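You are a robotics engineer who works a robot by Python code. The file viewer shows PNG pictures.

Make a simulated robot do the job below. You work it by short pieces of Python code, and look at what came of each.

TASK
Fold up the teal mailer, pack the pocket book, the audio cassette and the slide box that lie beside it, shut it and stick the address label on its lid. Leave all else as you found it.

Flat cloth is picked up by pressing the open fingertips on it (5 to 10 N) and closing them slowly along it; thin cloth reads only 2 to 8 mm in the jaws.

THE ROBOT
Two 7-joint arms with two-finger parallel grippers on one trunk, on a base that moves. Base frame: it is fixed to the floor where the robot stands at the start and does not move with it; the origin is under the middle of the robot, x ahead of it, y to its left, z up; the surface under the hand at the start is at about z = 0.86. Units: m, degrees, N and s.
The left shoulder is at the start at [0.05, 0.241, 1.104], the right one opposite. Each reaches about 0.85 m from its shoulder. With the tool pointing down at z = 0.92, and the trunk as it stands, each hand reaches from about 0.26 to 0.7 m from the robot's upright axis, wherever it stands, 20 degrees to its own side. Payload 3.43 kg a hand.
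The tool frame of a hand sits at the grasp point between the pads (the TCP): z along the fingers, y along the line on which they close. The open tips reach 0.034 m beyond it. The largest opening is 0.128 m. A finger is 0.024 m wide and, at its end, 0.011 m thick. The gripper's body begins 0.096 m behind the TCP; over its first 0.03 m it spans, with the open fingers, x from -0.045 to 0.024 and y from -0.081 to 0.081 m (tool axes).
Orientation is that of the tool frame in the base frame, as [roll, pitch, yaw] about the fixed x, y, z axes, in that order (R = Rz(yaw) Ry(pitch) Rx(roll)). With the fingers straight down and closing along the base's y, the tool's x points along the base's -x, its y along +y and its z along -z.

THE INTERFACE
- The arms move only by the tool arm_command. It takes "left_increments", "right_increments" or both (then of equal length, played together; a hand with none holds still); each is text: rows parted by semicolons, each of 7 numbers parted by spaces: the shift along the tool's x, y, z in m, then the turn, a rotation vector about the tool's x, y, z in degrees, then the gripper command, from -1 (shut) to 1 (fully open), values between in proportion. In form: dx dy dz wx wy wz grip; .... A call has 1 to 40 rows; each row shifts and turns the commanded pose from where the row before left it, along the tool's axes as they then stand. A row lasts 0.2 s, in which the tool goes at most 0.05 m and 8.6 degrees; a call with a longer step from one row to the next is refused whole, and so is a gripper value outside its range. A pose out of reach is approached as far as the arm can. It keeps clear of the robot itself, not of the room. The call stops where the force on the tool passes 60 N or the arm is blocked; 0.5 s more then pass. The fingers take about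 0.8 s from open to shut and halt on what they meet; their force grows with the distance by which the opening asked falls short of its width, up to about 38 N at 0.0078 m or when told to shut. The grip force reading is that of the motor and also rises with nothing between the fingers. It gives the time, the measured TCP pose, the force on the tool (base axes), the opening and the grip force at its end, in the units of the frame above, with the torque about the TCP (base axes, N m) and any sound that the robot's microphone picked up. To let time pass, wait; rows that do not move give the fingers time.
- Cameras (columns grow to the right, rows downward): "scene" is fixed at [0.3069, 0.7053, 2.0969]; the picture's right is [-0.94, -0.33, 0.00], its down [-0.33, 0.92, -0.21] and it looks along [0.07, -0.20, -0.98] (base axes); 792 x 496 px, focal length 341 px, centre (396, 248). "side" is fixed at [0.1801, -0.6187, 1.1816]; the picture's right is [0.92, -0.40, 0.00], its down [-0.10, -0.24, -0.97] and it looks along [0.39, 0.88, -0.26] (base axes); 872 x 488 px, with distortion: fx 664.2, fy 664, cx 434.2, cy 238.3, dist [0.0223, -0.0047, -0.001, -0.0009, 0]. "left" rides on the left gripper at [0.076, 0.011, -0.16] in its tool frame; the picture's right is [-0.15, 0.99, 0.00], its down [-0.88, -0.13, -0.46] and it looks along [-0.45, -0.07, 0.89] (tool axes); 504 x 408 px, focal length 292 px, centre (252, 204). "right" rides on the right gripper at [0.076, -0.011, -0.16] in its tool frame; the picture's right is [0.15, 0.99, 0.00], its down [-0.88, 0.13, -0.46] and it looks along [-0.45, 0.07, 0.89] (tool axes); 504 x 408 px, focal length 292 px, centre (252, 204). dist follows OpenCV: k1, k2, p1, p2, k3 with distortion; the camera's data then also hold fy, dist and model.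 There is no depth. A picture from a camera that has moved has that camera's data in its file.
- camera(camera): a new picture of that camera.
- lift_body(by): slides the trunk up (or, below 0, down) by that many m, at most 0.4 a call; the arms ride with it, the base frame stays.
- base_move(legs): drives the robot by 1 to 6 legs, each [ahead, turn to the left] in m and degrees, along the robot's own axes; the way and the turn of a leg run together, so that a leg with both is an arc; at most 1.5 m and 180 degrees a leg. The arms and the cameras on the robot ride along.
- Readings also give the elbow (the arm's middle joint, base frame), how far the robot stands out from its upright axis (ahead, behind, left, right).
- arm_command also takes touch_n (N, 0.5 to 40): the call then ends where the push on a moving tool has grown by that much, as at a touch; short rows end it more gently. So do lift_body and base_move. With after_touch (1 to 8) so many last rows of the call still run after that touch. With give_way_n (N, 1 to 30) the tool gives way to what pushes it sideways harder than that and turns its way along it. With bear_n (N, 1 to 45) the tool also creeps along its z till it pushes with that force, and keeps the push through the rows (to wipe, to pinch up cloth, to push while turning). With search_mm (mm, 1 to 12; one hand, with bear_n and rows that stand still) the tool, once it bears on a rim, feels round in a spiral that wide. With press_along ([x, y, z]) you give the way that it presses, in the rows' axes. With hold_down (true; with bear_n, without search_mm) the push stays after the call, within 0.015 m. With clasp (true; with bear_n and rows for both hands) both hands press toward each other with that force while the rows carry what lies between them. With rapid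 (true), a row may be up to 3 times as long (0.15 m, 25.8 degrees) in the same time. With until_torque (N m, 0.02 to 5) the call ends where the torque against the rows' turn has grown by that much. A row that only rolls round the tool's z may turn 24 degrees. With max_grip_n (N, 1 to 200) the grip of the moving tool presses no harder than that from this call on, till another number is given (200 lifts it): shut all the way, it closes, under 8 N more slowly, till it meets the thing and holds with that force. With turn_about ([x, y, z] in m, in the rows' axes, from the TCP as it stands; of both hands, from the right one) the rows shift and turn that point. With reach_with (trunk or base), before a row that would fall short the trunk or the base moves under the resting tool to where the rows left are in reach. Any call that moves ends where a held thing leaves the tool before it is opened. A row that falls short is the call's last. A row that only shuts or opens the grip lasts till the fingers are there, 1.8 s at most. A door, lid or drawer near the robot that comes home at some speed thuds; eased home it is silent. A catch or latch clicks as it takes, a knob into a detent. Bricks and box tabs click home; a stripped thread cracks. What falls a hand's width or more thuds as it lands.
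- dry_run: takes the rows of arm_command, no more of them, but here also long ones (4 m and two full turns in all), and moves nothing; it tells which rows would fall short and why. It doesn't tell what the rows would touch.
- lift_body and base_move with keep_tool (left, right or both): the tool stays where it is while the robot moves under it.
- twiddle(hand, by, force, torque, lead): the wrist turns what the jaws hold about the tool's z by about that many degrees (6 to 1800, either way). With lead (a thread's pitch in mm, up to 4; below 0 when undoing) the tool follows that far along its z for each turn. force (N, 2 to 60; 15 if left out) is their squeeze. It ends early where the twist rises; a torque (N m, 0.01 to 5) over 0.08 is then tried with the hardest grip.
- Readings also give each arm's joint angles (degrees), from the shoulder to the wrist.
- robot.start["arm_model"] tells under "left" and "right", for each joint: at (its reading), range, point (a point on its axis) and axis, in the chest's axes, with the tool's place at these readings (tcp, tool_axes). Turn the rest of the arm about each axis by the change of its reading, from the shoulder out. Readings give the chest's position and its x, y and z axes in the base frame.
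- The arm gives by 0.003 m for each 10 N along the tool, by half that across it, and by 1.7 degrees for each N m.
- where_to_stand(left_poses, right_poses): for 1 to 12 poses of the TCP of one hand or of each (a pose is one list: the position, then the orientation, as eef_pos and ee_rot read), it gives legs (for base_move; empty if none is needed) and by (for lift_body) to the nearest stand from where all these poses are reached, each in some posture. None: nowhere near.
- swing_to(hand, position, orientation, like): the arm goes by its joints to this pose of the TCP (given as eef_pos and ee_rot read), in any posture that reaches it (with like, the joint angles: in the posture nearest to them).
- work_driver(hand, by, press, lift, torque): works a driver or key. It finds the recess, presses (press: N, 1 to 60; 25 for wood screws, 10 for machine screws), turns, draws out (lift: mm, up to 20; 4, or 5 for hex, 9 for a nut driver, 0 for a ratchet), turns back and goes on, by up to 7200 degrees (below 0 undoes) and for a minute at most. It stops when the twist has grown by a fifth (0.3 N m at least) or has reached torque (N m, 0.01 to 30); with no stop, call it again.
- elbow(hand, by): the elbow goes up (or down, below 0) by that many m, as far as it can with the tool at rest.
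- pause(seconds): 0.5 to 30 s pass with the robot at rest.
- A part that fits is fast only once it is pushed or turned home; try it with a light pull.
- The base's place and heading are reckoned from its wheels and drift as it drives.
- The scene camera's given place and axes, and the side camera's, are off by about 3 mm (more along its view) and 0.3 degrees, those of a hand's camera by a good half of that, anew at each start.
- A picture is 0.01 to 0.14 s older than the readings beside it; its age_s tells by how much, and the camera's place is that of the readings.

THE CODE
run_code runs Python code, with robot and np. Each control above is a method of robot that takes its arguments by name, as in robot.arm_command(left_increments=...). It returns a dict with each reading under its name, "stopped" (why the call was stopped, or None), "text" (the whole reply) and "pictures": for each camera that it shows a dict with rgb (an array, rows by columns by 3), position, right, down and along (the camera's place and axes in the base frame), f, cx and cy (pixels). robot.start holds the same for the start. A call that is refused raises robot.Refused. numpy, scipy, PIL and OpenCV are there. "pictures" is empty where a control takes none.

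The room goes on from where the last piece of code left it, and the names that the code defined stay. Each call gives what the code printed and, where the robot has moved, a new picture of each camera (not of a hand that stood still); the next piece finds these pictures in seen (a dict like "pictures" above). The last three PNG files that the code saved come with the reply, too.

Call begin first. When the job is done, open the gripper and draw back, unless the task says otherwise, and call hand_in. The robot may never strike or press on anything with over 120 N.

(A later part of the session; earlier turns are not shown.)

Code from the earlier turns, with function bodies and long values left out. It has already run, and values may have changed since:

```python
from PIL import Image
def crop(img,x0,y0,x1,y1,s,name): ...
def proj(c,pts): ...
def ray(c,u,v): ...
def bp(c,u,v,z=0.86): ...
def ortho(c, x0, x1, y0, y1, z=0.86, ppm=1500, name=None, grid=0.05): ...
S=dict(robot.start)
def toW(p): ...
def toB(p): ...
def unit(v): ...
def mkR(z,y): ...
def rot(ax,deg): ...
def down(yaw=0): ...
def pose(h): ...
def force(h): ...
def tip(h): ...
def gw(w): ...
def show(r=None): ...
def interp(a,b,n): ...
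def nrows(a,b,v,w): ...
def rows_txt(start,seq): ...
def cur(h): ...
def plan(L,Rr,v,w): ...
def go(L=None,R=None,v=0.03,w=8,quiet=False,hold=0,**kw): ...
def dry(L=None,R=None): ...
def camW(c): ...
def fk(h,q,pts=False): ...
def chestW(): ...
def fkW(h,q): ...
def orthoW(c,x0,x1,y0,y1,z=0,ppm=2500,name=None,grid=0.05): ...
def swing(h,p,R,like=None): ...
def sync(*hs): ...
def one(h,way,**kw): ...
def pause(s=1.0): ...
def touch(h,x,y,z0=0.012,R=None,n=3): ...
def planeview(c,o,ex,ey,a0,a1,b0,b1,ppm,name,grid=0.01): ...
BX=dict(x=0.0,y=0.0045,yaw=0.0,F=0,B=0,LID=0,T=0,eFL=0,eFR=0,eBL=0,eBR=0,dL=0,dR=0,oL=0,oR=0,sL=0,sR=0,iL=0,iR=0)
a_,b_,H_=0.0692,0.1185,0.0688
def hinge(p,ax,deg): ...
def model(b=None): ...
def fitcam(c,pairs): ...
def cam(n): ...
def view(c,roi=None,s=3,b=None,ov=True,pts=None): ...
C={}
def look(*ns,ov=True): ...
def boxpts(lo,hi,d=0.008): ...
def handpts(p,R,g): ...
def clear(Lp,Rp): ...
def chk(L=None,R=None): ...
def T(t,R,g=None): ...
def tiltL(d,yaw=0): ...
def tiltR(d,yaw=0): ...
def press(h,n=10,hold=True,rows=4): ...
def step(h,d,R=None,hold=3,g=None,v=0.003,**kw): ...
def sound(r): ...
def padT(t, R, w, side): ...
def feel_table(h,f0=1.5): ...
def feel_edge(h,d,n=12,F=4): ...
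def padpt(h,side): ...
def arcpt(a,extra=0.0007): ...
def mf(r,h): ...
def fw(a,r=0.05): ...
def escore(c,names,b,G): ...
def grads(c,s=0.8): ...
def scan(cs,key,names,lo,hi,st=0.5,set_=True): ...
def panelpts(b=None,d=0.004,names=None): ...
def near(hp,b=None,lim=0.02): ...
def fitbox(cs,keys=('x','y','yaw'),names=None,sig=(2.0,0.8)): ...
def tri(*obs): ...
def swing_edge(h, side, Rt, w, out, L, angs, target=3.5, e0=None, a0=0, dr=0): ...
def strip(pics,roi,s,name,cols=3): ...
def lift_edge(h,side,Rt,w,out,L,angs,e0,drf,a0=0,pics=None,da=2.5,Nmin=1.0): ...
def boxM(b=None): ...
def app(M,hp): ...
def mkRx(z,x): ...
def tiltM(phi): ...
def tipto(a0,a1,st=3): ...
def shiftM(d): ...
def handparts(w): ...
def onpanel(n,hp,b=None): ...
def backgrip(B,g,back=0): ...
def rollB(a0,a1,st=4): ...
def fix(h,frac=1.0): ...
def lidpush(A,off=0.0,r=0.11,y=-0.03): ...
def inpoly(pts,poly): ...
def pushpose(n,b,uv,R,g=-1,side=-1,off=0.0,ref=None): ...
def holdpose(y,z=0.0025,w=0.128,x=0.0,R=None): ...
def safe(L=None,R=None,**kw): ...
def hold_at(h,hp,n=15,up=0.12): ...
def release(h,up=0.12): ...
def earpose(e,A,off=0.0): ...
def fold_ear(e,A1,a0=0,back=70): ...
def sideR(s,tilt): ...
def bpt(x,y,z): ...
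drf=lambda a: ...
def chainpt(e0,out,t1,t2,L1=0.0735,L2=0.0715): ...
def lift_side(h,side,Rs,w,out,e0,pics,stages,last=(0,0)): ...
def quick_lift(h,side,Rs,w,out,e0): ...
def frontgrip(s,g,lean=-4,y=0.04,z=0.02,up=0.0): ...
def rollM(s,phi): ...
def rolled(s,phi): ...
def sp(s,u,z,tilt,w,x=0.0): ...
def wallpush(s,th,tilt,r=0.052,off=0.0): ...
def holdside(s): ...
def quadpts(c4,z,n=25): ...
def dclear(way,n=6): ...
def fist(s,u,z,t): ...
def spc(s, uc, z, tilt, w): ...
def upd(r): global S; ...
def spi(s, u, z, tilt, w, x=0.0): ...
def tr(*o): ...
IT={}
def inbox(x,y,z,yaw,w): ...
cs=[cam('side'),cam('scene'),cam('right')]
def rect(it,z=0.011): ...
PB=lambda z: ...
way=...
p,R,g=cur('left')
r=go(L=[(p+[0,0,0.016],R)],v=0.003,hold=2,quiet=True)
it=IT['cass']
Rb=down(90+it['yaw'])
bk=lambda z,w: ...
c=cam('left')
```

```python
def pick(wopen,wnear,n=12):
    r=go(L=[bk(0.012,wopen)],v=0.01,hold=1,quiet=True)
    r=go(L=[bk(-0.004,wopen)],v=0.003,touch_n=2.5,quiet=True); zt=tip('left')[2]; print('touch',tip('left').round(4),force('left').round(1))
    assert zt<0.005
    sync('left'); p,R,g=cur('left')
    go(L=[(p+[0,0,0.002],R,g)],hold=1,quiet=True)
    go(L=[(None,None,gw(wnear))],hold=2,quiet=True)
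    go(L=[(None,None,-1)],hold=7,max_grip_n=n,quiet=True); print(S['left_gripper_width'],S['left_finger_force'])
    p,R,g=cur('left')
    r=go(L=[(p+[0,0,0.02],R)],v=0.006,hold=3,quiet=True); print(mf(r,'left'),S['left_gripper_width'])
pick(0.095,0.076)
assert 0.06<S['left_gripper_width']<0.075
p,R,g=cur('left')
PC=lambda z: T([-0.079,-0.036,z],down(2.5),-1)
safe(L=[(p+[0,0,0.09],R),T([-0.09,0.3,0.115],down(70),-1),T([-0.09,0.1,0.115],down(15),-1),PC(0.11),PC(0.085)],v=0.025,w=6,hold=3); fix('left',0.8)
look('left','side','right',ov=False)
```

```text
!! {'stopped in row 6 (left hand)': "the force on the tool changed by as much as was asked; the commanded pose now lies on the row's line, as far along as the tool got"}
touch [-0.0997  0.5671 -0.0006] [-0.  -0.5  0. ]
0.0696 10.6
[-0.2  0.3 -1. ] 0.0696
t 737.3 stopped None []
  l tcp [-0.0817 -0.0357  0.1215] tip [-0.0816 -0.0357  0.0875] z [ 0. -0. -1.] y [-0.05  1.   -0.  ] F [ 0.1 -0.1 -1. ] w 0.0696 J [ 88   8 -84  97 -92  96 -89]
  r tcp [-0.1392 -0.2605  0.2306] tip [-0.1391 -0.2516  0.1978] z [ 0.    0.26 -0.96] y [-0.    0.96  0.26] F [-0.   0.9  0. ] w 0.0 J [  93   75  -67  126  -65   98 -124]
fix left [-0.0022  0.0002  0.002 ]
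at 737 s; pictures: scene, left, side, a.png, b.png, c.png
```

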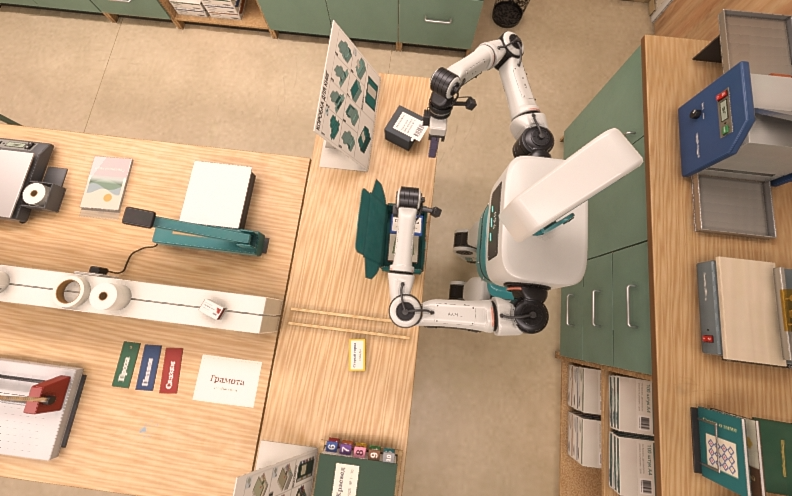

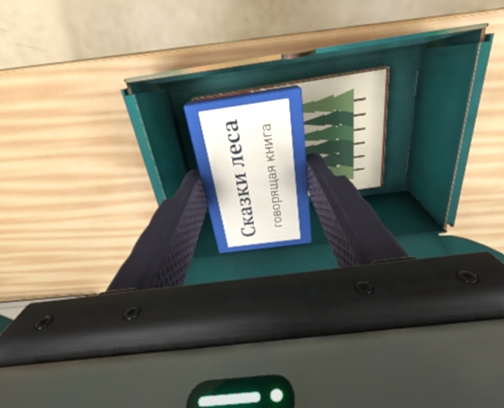

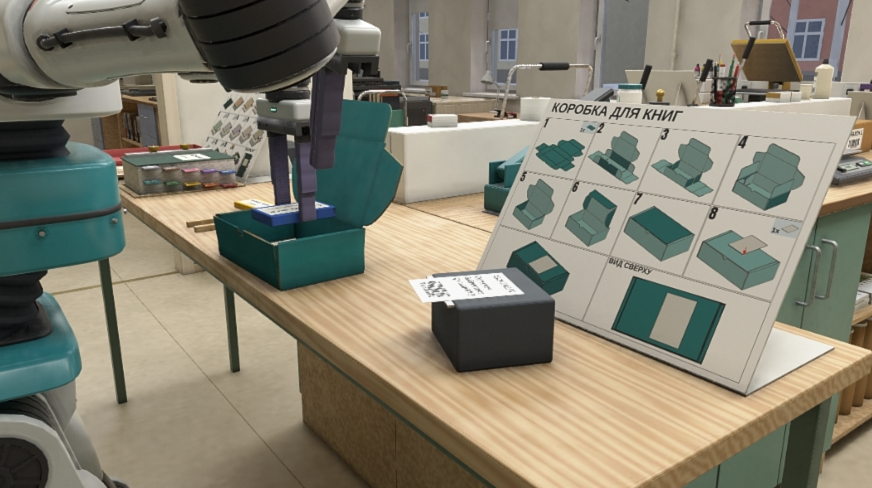

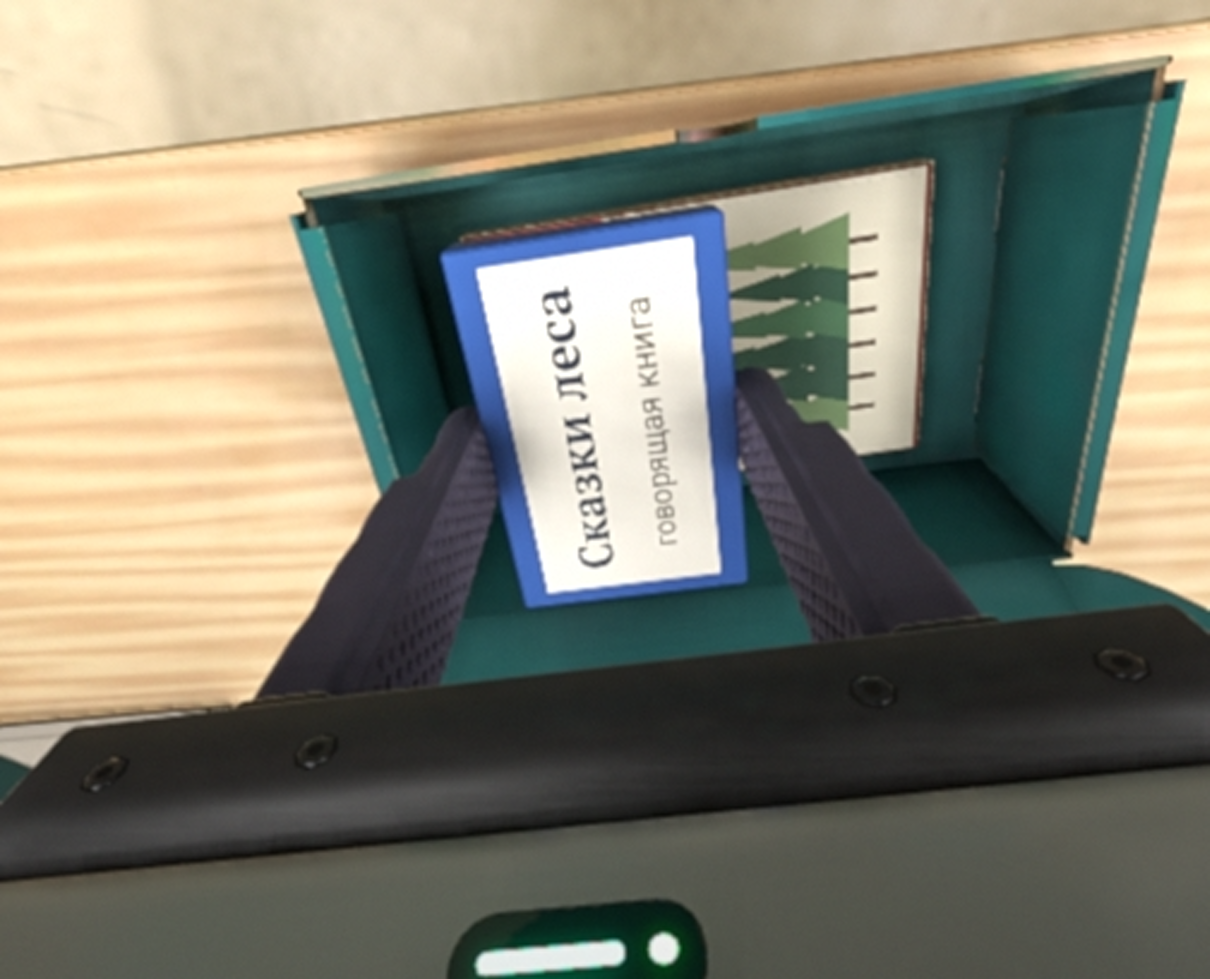

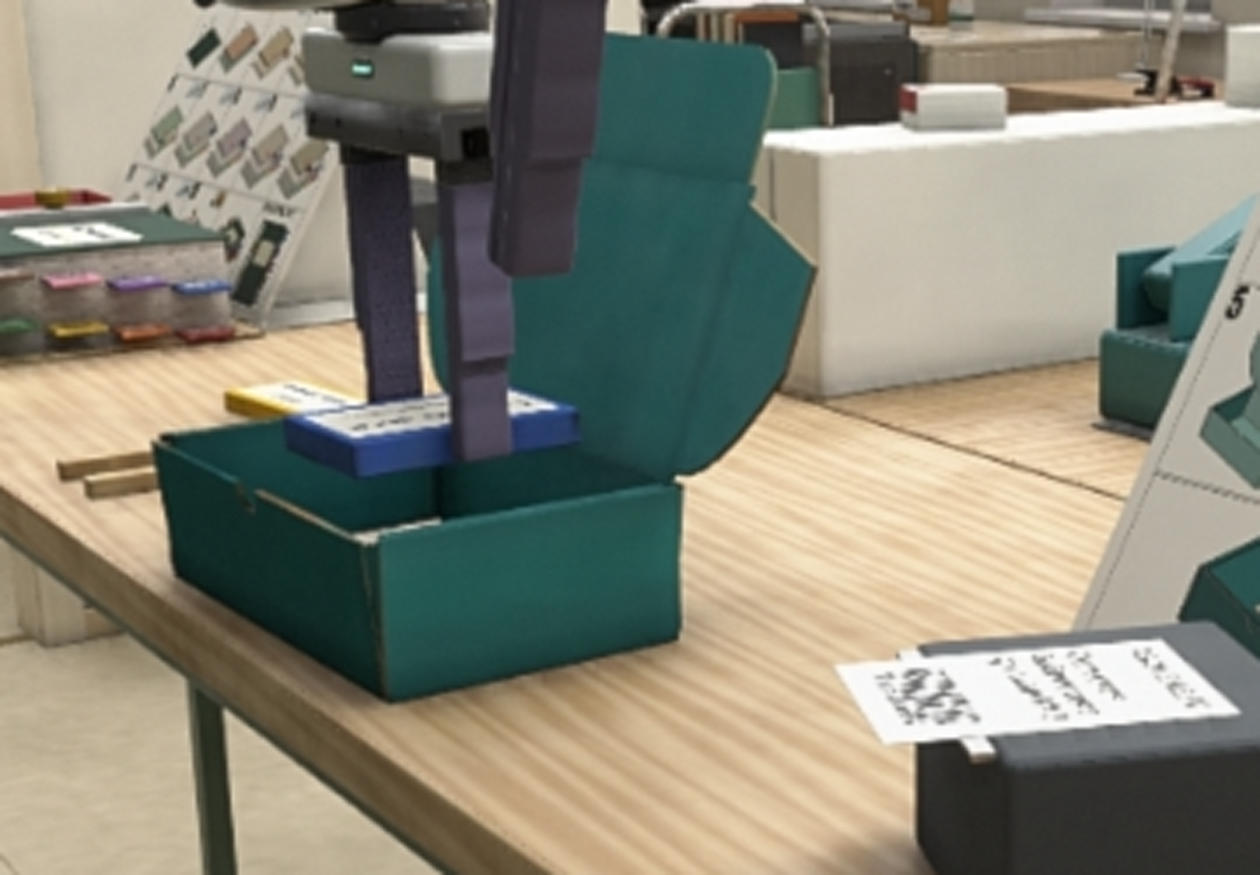

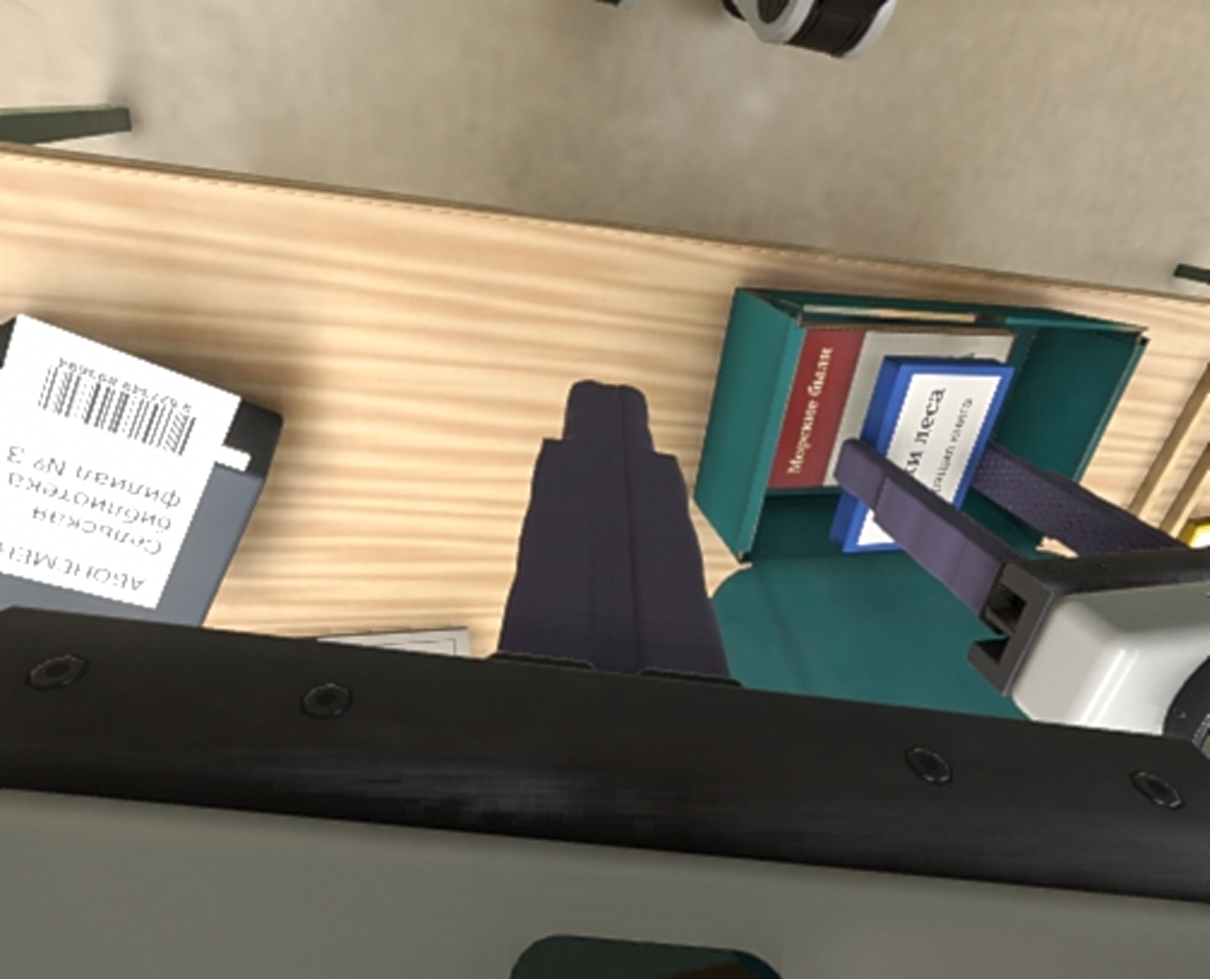

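```python
r=go(L=[PC(0.03)],v=0.005,touch_n=3,hold=1,quiet=True); print(r['stopped'],tip('left').round(4))
if not r['stopped']:
    r=go(L=[PC(0.008)],v=0.003,touch_n=2.5,quiet=True); print(r['stopped'],tip('left').round(4))
assert tip('left')[2]<0.022
sync('left'); p,R,g=cur('left')
go(L=[(p,R,gw(0.079))],hold=4,quiet=True)
go(L=[(p+[0,0,0.02],R),(p+[0,0,0.10],R)],v=0.01,hold=1,quiet=True)
Image.fromarray(view(cam('left'),None,2.4,ov=False)).save('b.png')
it=IT['slide']; it['c']=it['c']+np.array([-0.002,-0.003,0]); Rb=down(90+it['yaw'])
safe(L=[T([-0.09,0.28,0.13],down(60),gw(0.082)),bk(0.11,0.082),bk(0.035,0.082)],hold=2); fix('left',0.8)
c=cam('left'); Image.fromarray(view(c,None,2.4,ov=False,pts=list(rect(it)))).save('a.png')
```

```text
None [-0.0797 -0.0359  0.031 ]
   !! {'stopped in row 6 (left hand)': "the force on the tool changed by as much as was asked; the commanded pose now lies on the row's line, as far along as the tool got"}
stopped in row 6 (left hand): the force on the tool changed by as much as was asked; the commanded pose now lies on the row's line, as far along as the tool got [-0.0784 -0.0343  0.0191]
t 750.2 stopped None []
  l tcp [0.033  0.4205 0.0681] tip [0.0327 0.4205 0.0341] z [-0.01 -0.   -1.  ] y [-0.99 -0.13  0.01] F [ 0.7 -0.2 -0.8] w 0.0815 J [ 78  61 -79  81 -95  90 -63]
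  r tcp [-0.1394 -0.2607  0.2306] tip [-0.1393 -0.2518  0.1978] z [ 0.    0.26 -0.96] y [-0.    0.96  0.26] F [ 0.3 -0.3 -0.4] w 0.0 J [  93   75  -67  126  -65   97 -124]
fix left [ 0.0009 -0.0019 -0.0007]
at 750 s; pictures: scene, left, side, b.png, a.png
```

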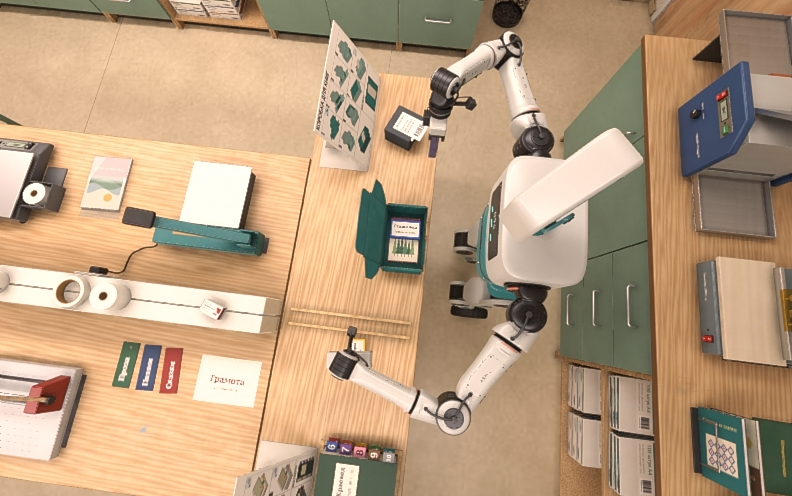

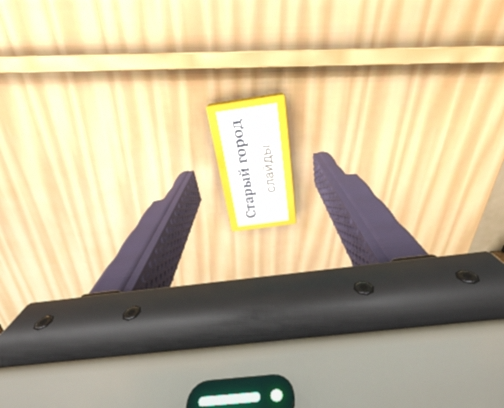

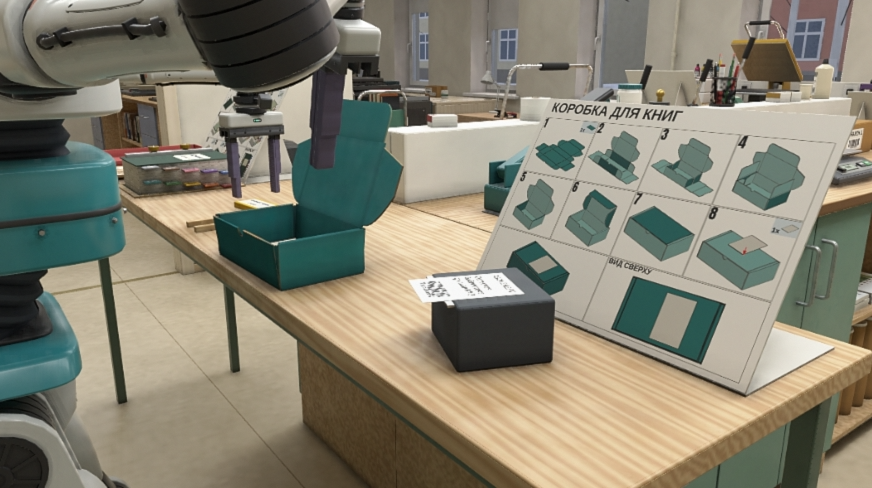

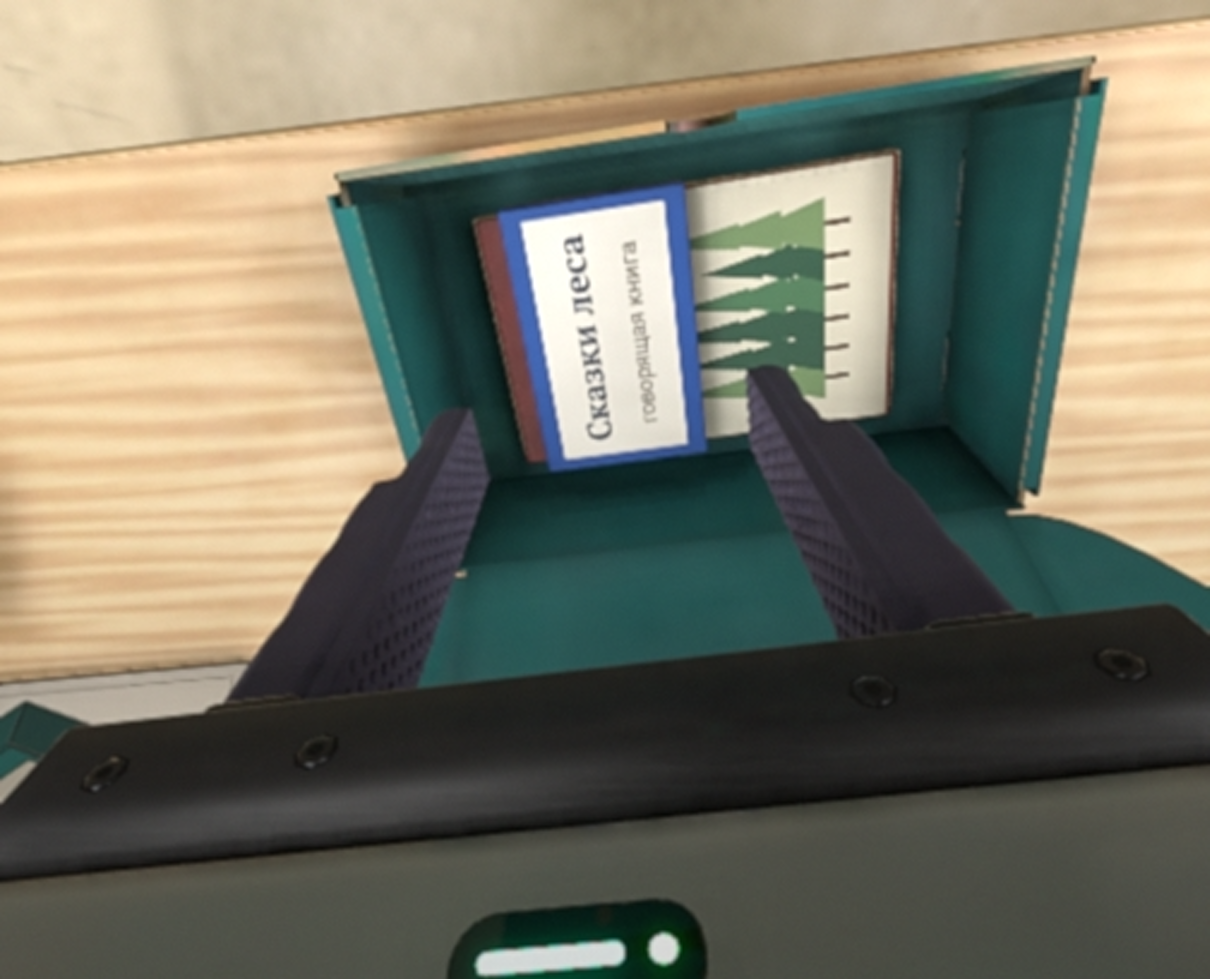

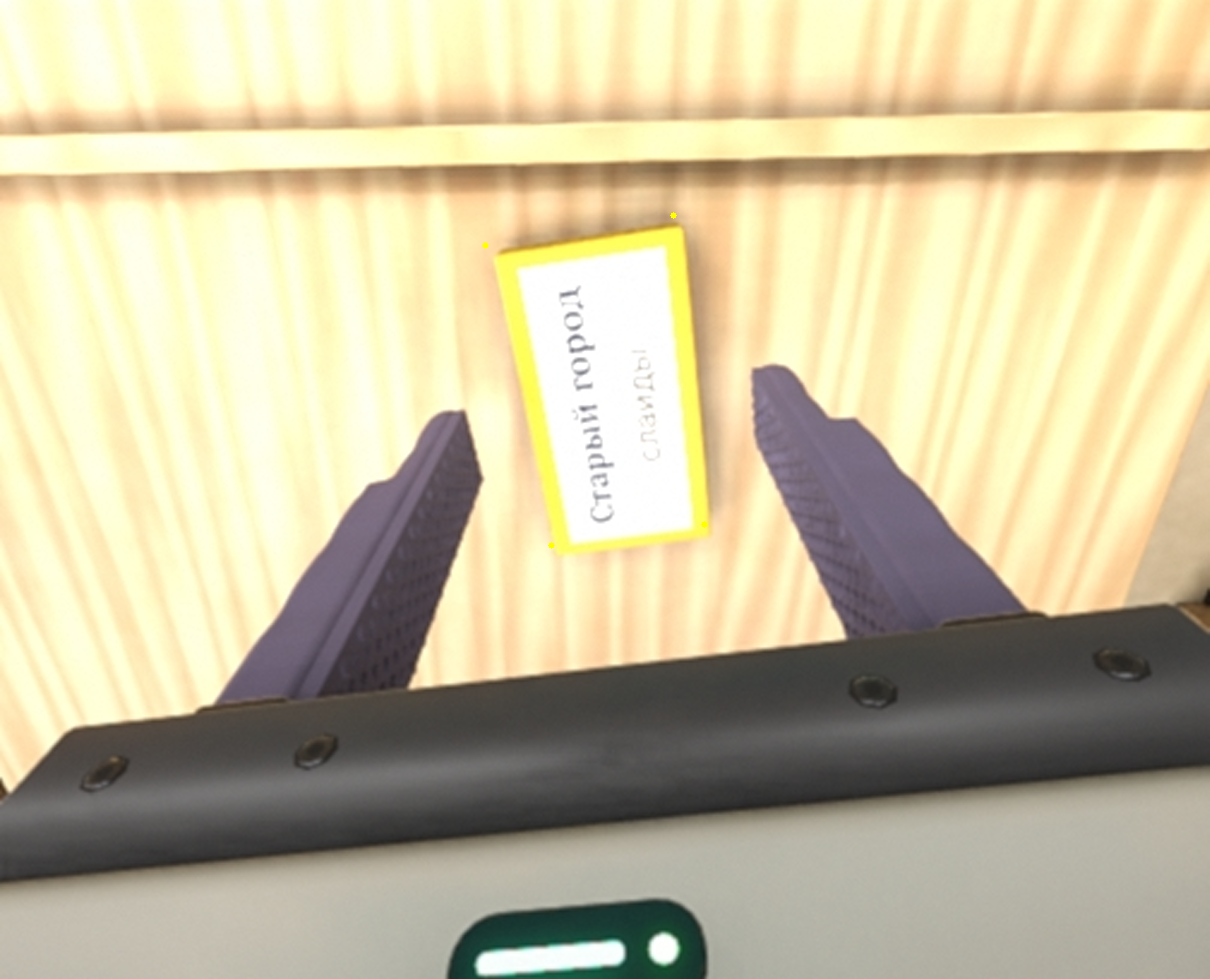

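```python
pick(0.082,0.063)
assert 0.05<S['left_gripper_width']<0.06
p,R,g=cur('left')
PC=lambda z: T([-0.082,0.050,z],down(2.5),-1)
safe(L=[(p+[0,0,0.09],R),T([-0.09,0.3,0.115],down(60),-1),T([-0.09,0.12,0.115],down(15),-1),PC(0.11),PC(0.085)],v=0.025,w=6,hold=3,quiet=True); fix('left',0.8)
r=go(L=[PC(0.04)],v=0.005,touch_n=3,hold=1,quiet=True); print(r['stopped'],tip('left').round(4))
Image.fromarray(view(cam('left'),None,2.4,ov=False)).save('c.png')
if not r['stopped']:
    fix('left',0.7); r=go(L=[PC(0.008)],v=0.003,touch_n=2.5,quiet=True); print(r['stopped'],tip('left').round(4))
assert tip('left')[2]<0.023
sync('left'); p,R,g=cur('left')
go(L=[(p,R,gw(0.063))],hold=4,quiet=True)
go(L=[(p+[0,0,0.02],R),(p+[0,0,0.10],R)],v=0.01,hold=1,quiet=True)
go(L=[T([-0.09,0.0,0.13],down(2.5),gw(0.0))],hold=3)
cL=cam('left'); cs=[cam('side'),cam('scene'),cam('right')]
fitbox(cs+[cL],('x','y','yaw','F','LID'),names=['base','F','oR','oL','sR','sL','LID','T','dR','dL'])
look('left','side')
```

```text
!! {'stopped in row 6 (left hand)': "the force on the tool changed by as much as was asked; the commanded pose now lies on the row's line, as far along as the tool got"}
touch [ 0.032   0.4232 -0.0001] [-0.6 -0.2 -0.2]
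0.0553 10.4
[ 0.2  0.2 -0.5] 0.0553
fix left [-0.0008  0.001   0.0015]
None [-0.0817  0.0499  0.0379]
fix left [ 0.0002 -0.0002 -0.0015]
   !! {'stopped in row 6 (left hand)': "the force on the tool changed by as much as was asked; the commanded pose now lies on the row's line, as far along as the tool got"}
stopped in row 6 (left hand): the force on the tool changed by as much as was asked; the commanded pose now lies on the row's line, as far along as the tool got [-0.0821  0.0493  0.0256]
Traceback (most recent call last):
  File "code104", line 10, in <module>
    assert tip('left')[2]<0.023
           ^^^^^^^^^^^^^^^^^^^^
AssertionError
at 769 s; pictures: scene, left, side, c.png
```

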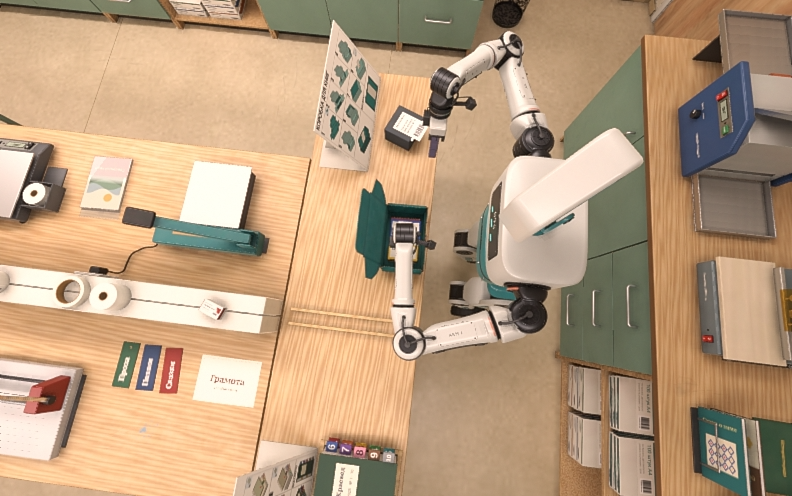

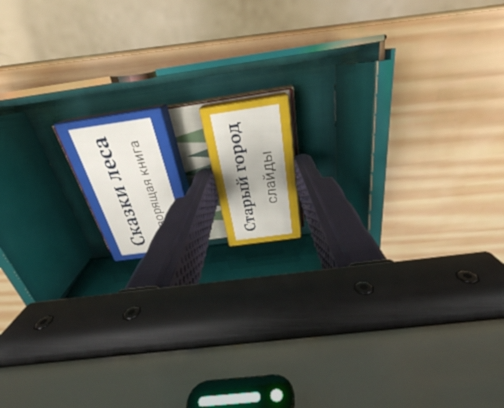

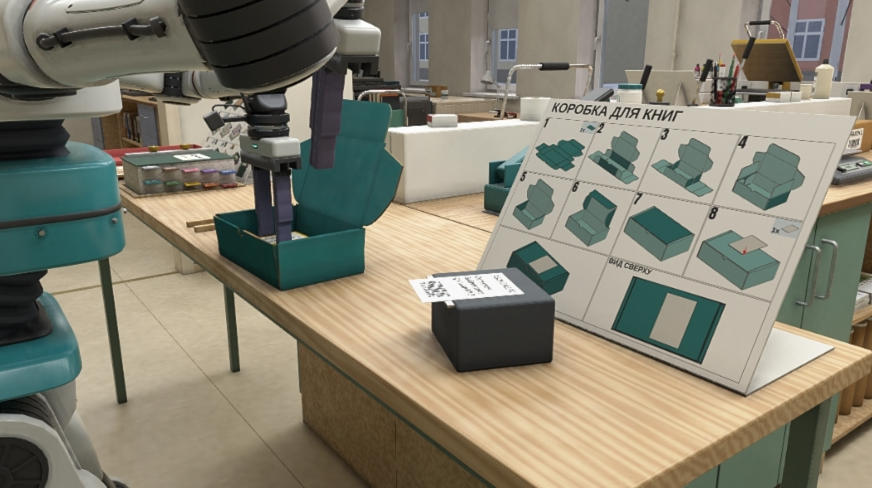

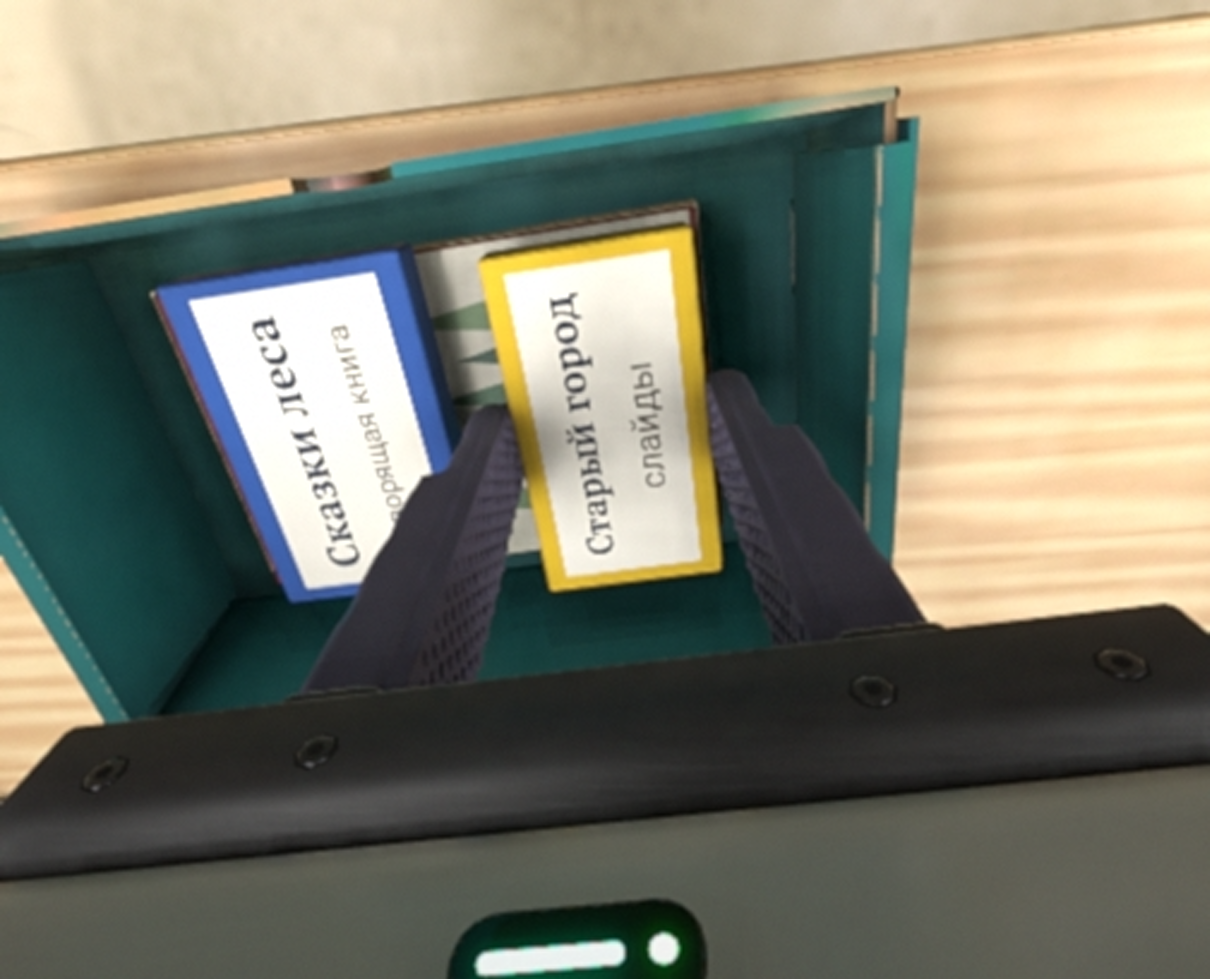

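```python
r=pause(0.6); print(force('left'))
r=go(L=[PC(0.012)],v=0.002,touch_n=3.5,quiet=True); print(r['stopped'],tip('left').round(4))
r=pause(0.6); print(force('left'))
look('left',ov=False)
```

```text
[ 0.06237351  0.29344428 -0.3       ]
   !! {'stopped in row 3 (left hand)': "the force on the tool changed by as much as was asked; the commanded pose now lies on the row's line, as far along as the tool got"}
stopped in row 3 (left hand): the force on the tool changed by as much as was asked; the commanded pose now lies on the row's line, as far along as the tool got [-0.0825  0.0506  0.0258]
[-0.43284138 -0.11246484  0.8       ]
at 771 s; pictures: scene, side, a.png
```

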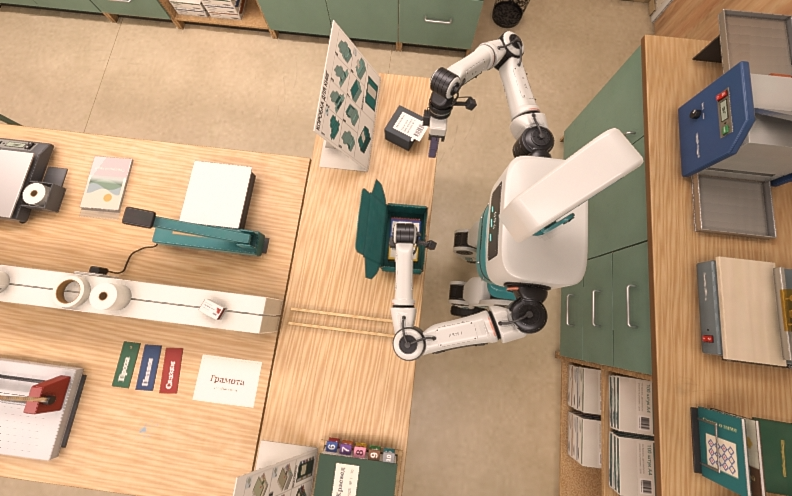

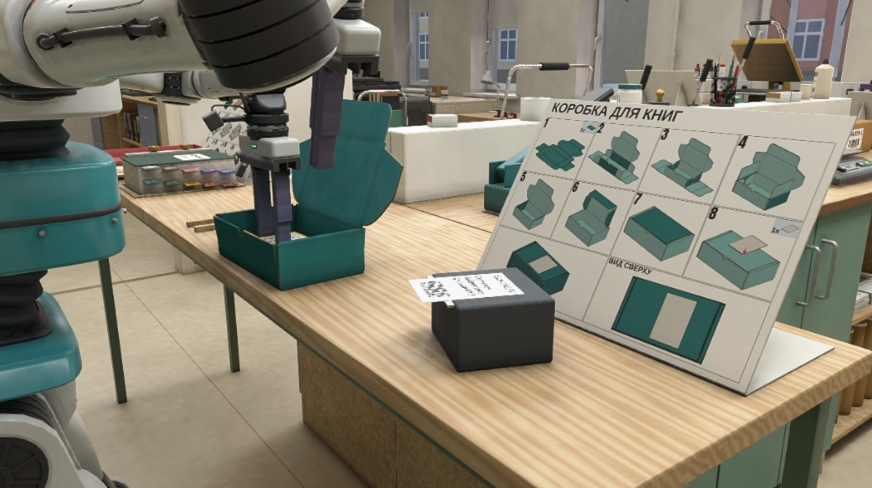

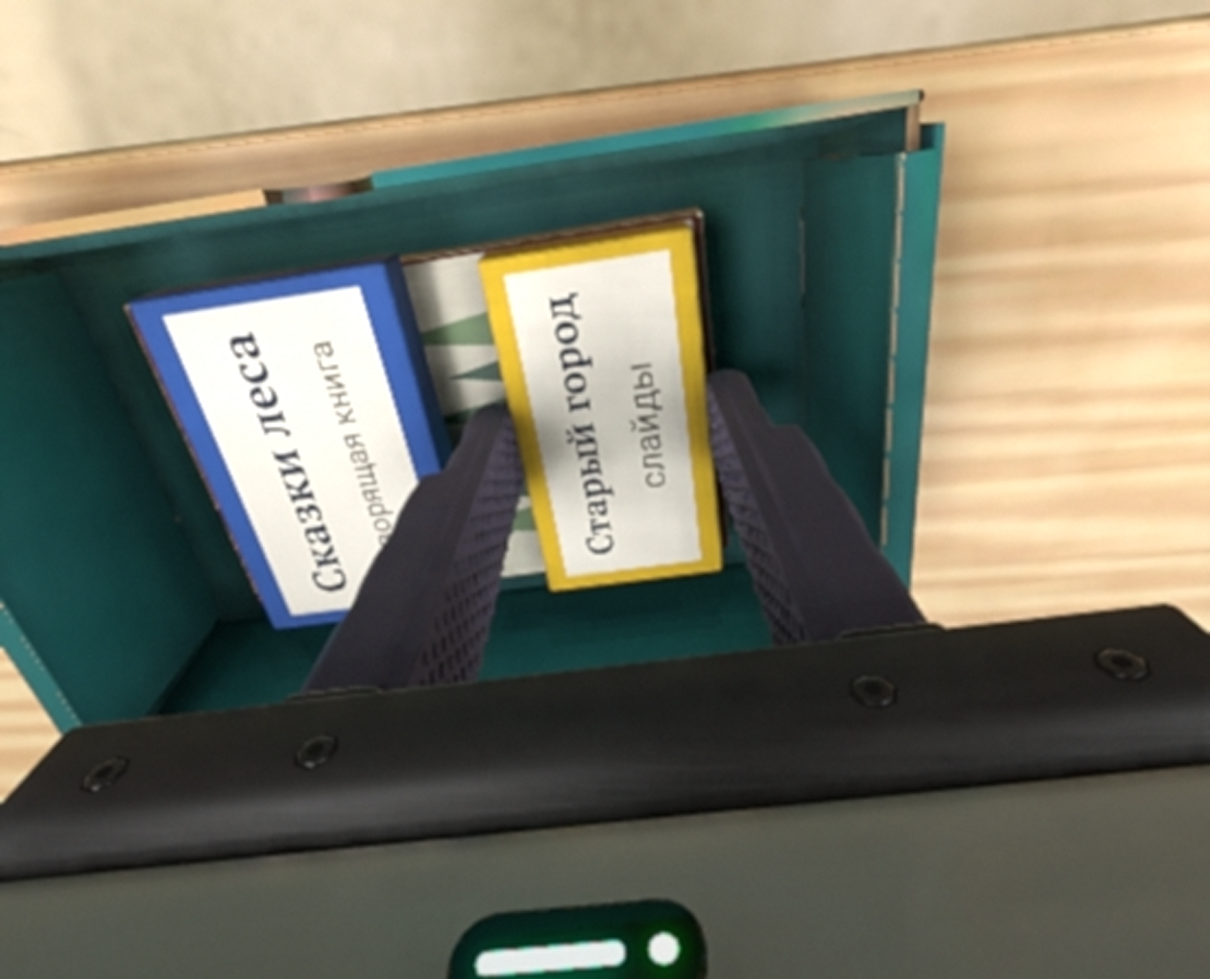

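```python
c=C['left']
def zfit(px,l1,l2):
    best=[]
    for z in np.arange(0.005,0.05,0.0005):
        Q=np.array([bp(c,u/2.4,v/2.4,z) for u,v in px]); d=[np.linalg.norm(Q[i]-Q[(i+1)%len(Q)]) for i in range(len(l1))]
        best.append((np.sum((np.array(d)-l1)**2),z,np.round(d,4)))
    return min(best,key=lambda x:x[0])[1:]
print(zfit([(481,262),(692,226),(722,571),(549,591)],[0.0555,0.1045,0.0555,0.1045],0))
print(zfit([(386,266),(129,304),(277,629)],[0.0696,0.109],0))
print(zfit([(700,216),(124,304)],[0.164],0))
```

```text
(np.float64(0.032999999999999974), array([0.0547, 0.1053, 0.0562, 0.104 ]))
(np.float64(0.033499999999999974), array([0.0699, 0.1087]))
(np.float64(0.01899999999999999), array([0.1642]))
at 771 s; pictures: none, as the robot has not moved
```

```python
sync('left'); p,R,g=cur('left')
go(L=[(p,R,gw(0.063))],hold=4,quiet=True)
go(L=[(p+[0,0,0.02],R),(p+[0,0,0.10],R)],v=0.01,hold=1,quiet=True)
go(L=[T([-0.085,0.0,0.13],down(2.5),gw(0.12))],hold=3)
cL=cam('left'); cs=[cam('side'),cam('scene'),cam('right')]
fitbox(cs+[cL],('x','y','yaw','F','LID'),names=['base','F','oR','oL','sR','sL','LID','T','dR','dL'])
look('left','side')
```

```text
t 776.4 stopped None []
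  l tcp [-0.0887 -0.0034  0.1636] tip [-0.0887 -0.0033  0.1296] z [-0.  0. -1.] y [-0.04  1.    0.  ] F [ 0.3 -0.2  0.6] w 0.1204 J [ 92  13 -80 102 -86 100 -88]
  r tcp [-0.1394 -0.2607  0.2306] tip [-0.1393 -0.2518  0.1978] z [ 0.    0.26 -0.96] y [-0.    0.96  0.26] F [ 0.2  0.3 -0.1] w 0.0 J [  90   74  -64  126  -65   99 -124]
{'x': -0.0816, 'y': 0.0029, 'yaw': 1.8878, 'F': 86.7303, 'LID': -20.5927}
at 776 s; pictures: scene, left, side, a.png, b.png
```

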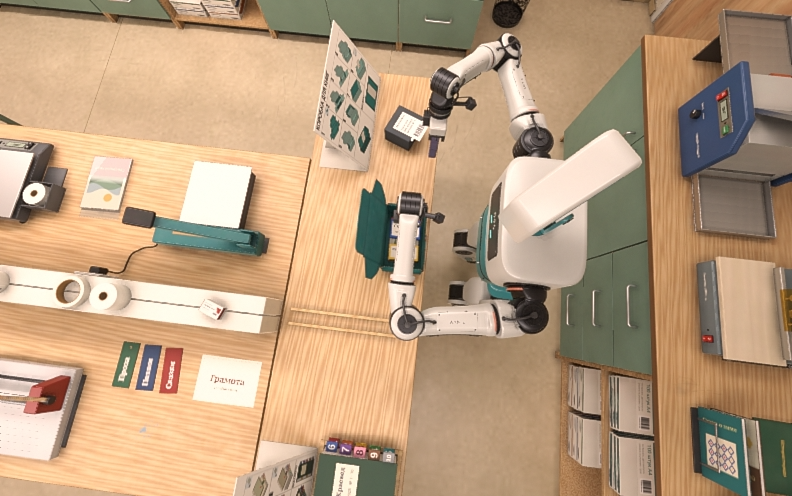

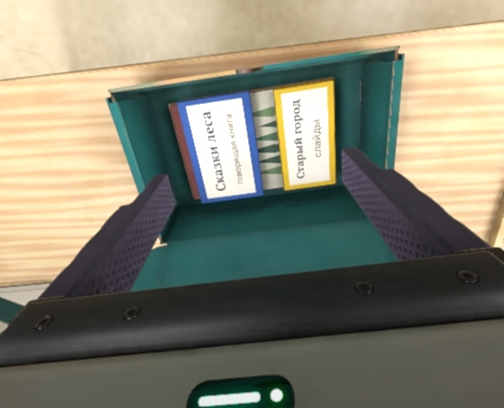

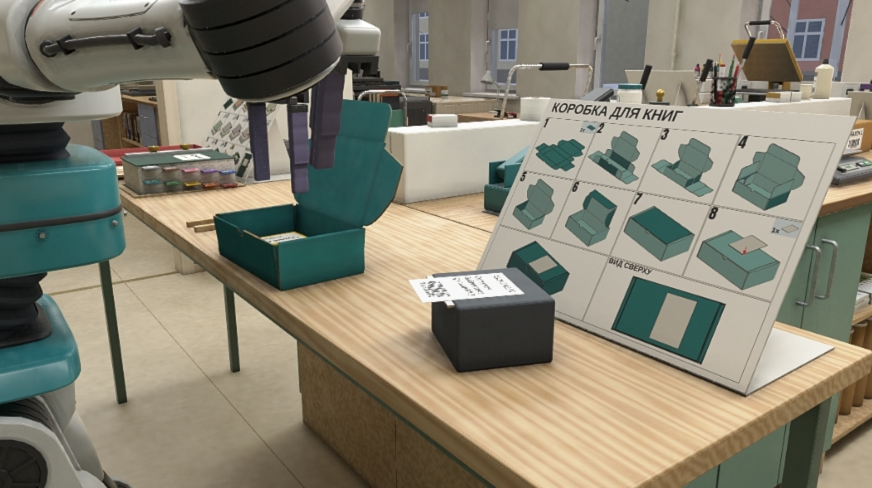

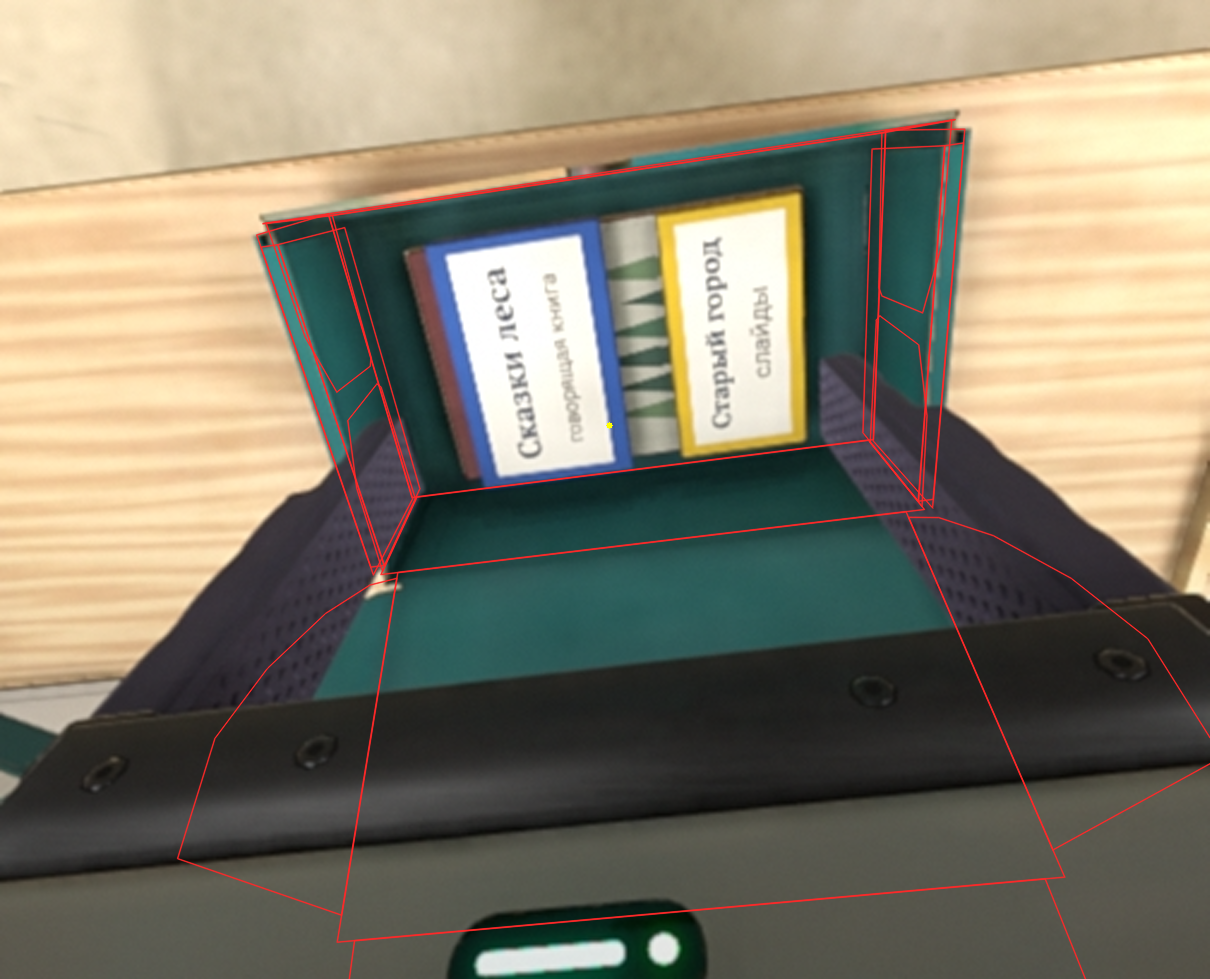

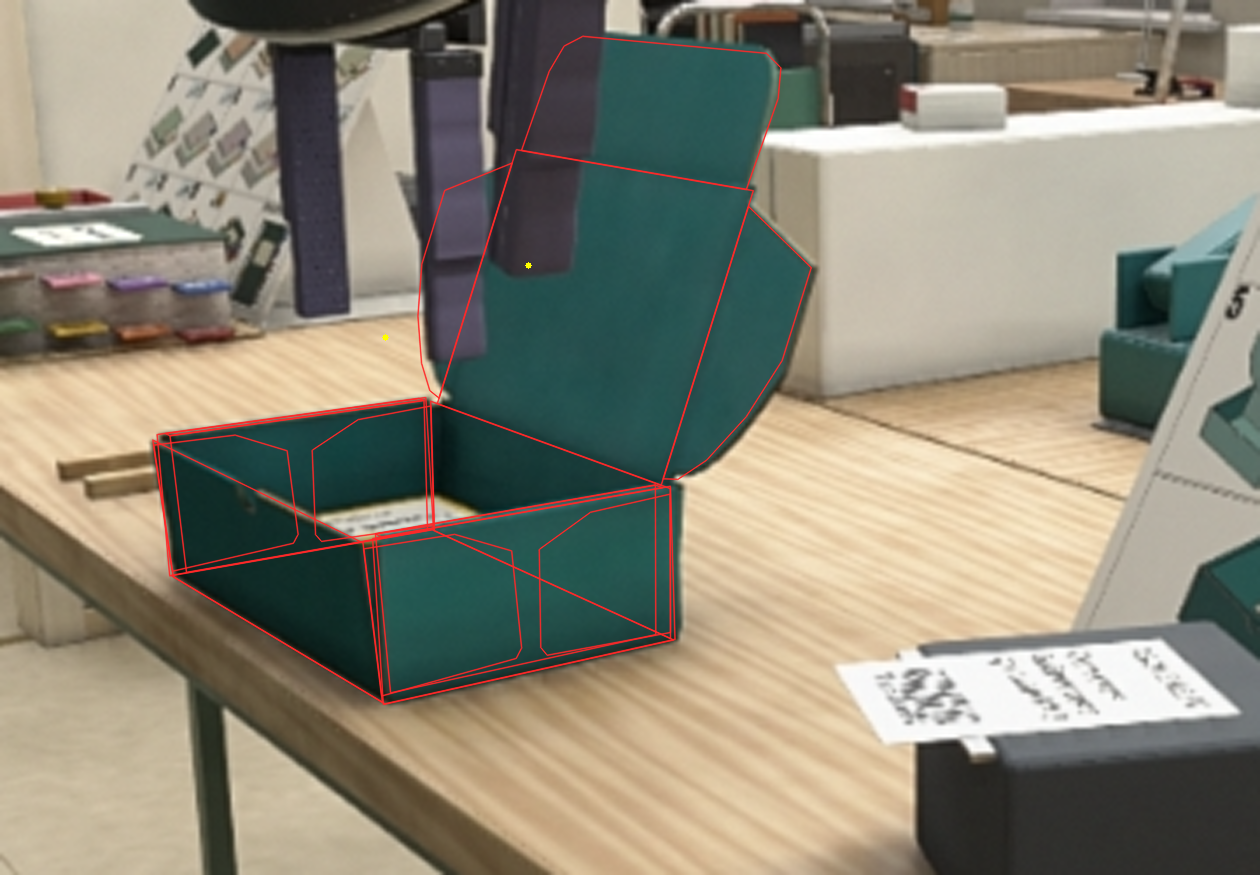

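```python
safe(L=[T([-0.10,0.25,0.17],tiltL(35,0),-1)],quiet=True,hold=2,max_grip_n=35)
cs=[cam('side'),cam('scene'),cam('right'),cam('left')]
BX.update(B=85,LID=-16)
NM=['base','F','B','oR','oL','sR','sL','LID','T','dR','dL']
fitbox(cs,('x','y','yaw','F','B','LID','T'),names=NM)
fitbox(cs,('x','y','yaw','F','B','LID','T'),names=NM)
def holdwall(s,x=-0.015,t=20):
    R=tiltL(t) if s>0 else tiltR(t)
    return app(boxM(),T([x,s*(b_+0.002),0.075],R,-1))
HR=holdwall(-1); print(near(HR))
look('side','left','scene')
```

```text
{'x': -0.0815, 'y': 0.0037, 'yaw': 1.9656, 'F': 86.889, 'B': 83.6718, 'LID': -14.2464, 'T': 0.2767}
{'x': -0.0815, 'y': 0.0038, 'yaw': 1.9194, 'F': 86.954, 'B': 83.1031, 'LID': -13.563, 'T': 0.5522}
['f-eFR 11', 'f-oR 4', 'f-sR 4', 'f-iR 6']
at 779 s; pictures: scene, left, side, a.png, b.png, c.png
```

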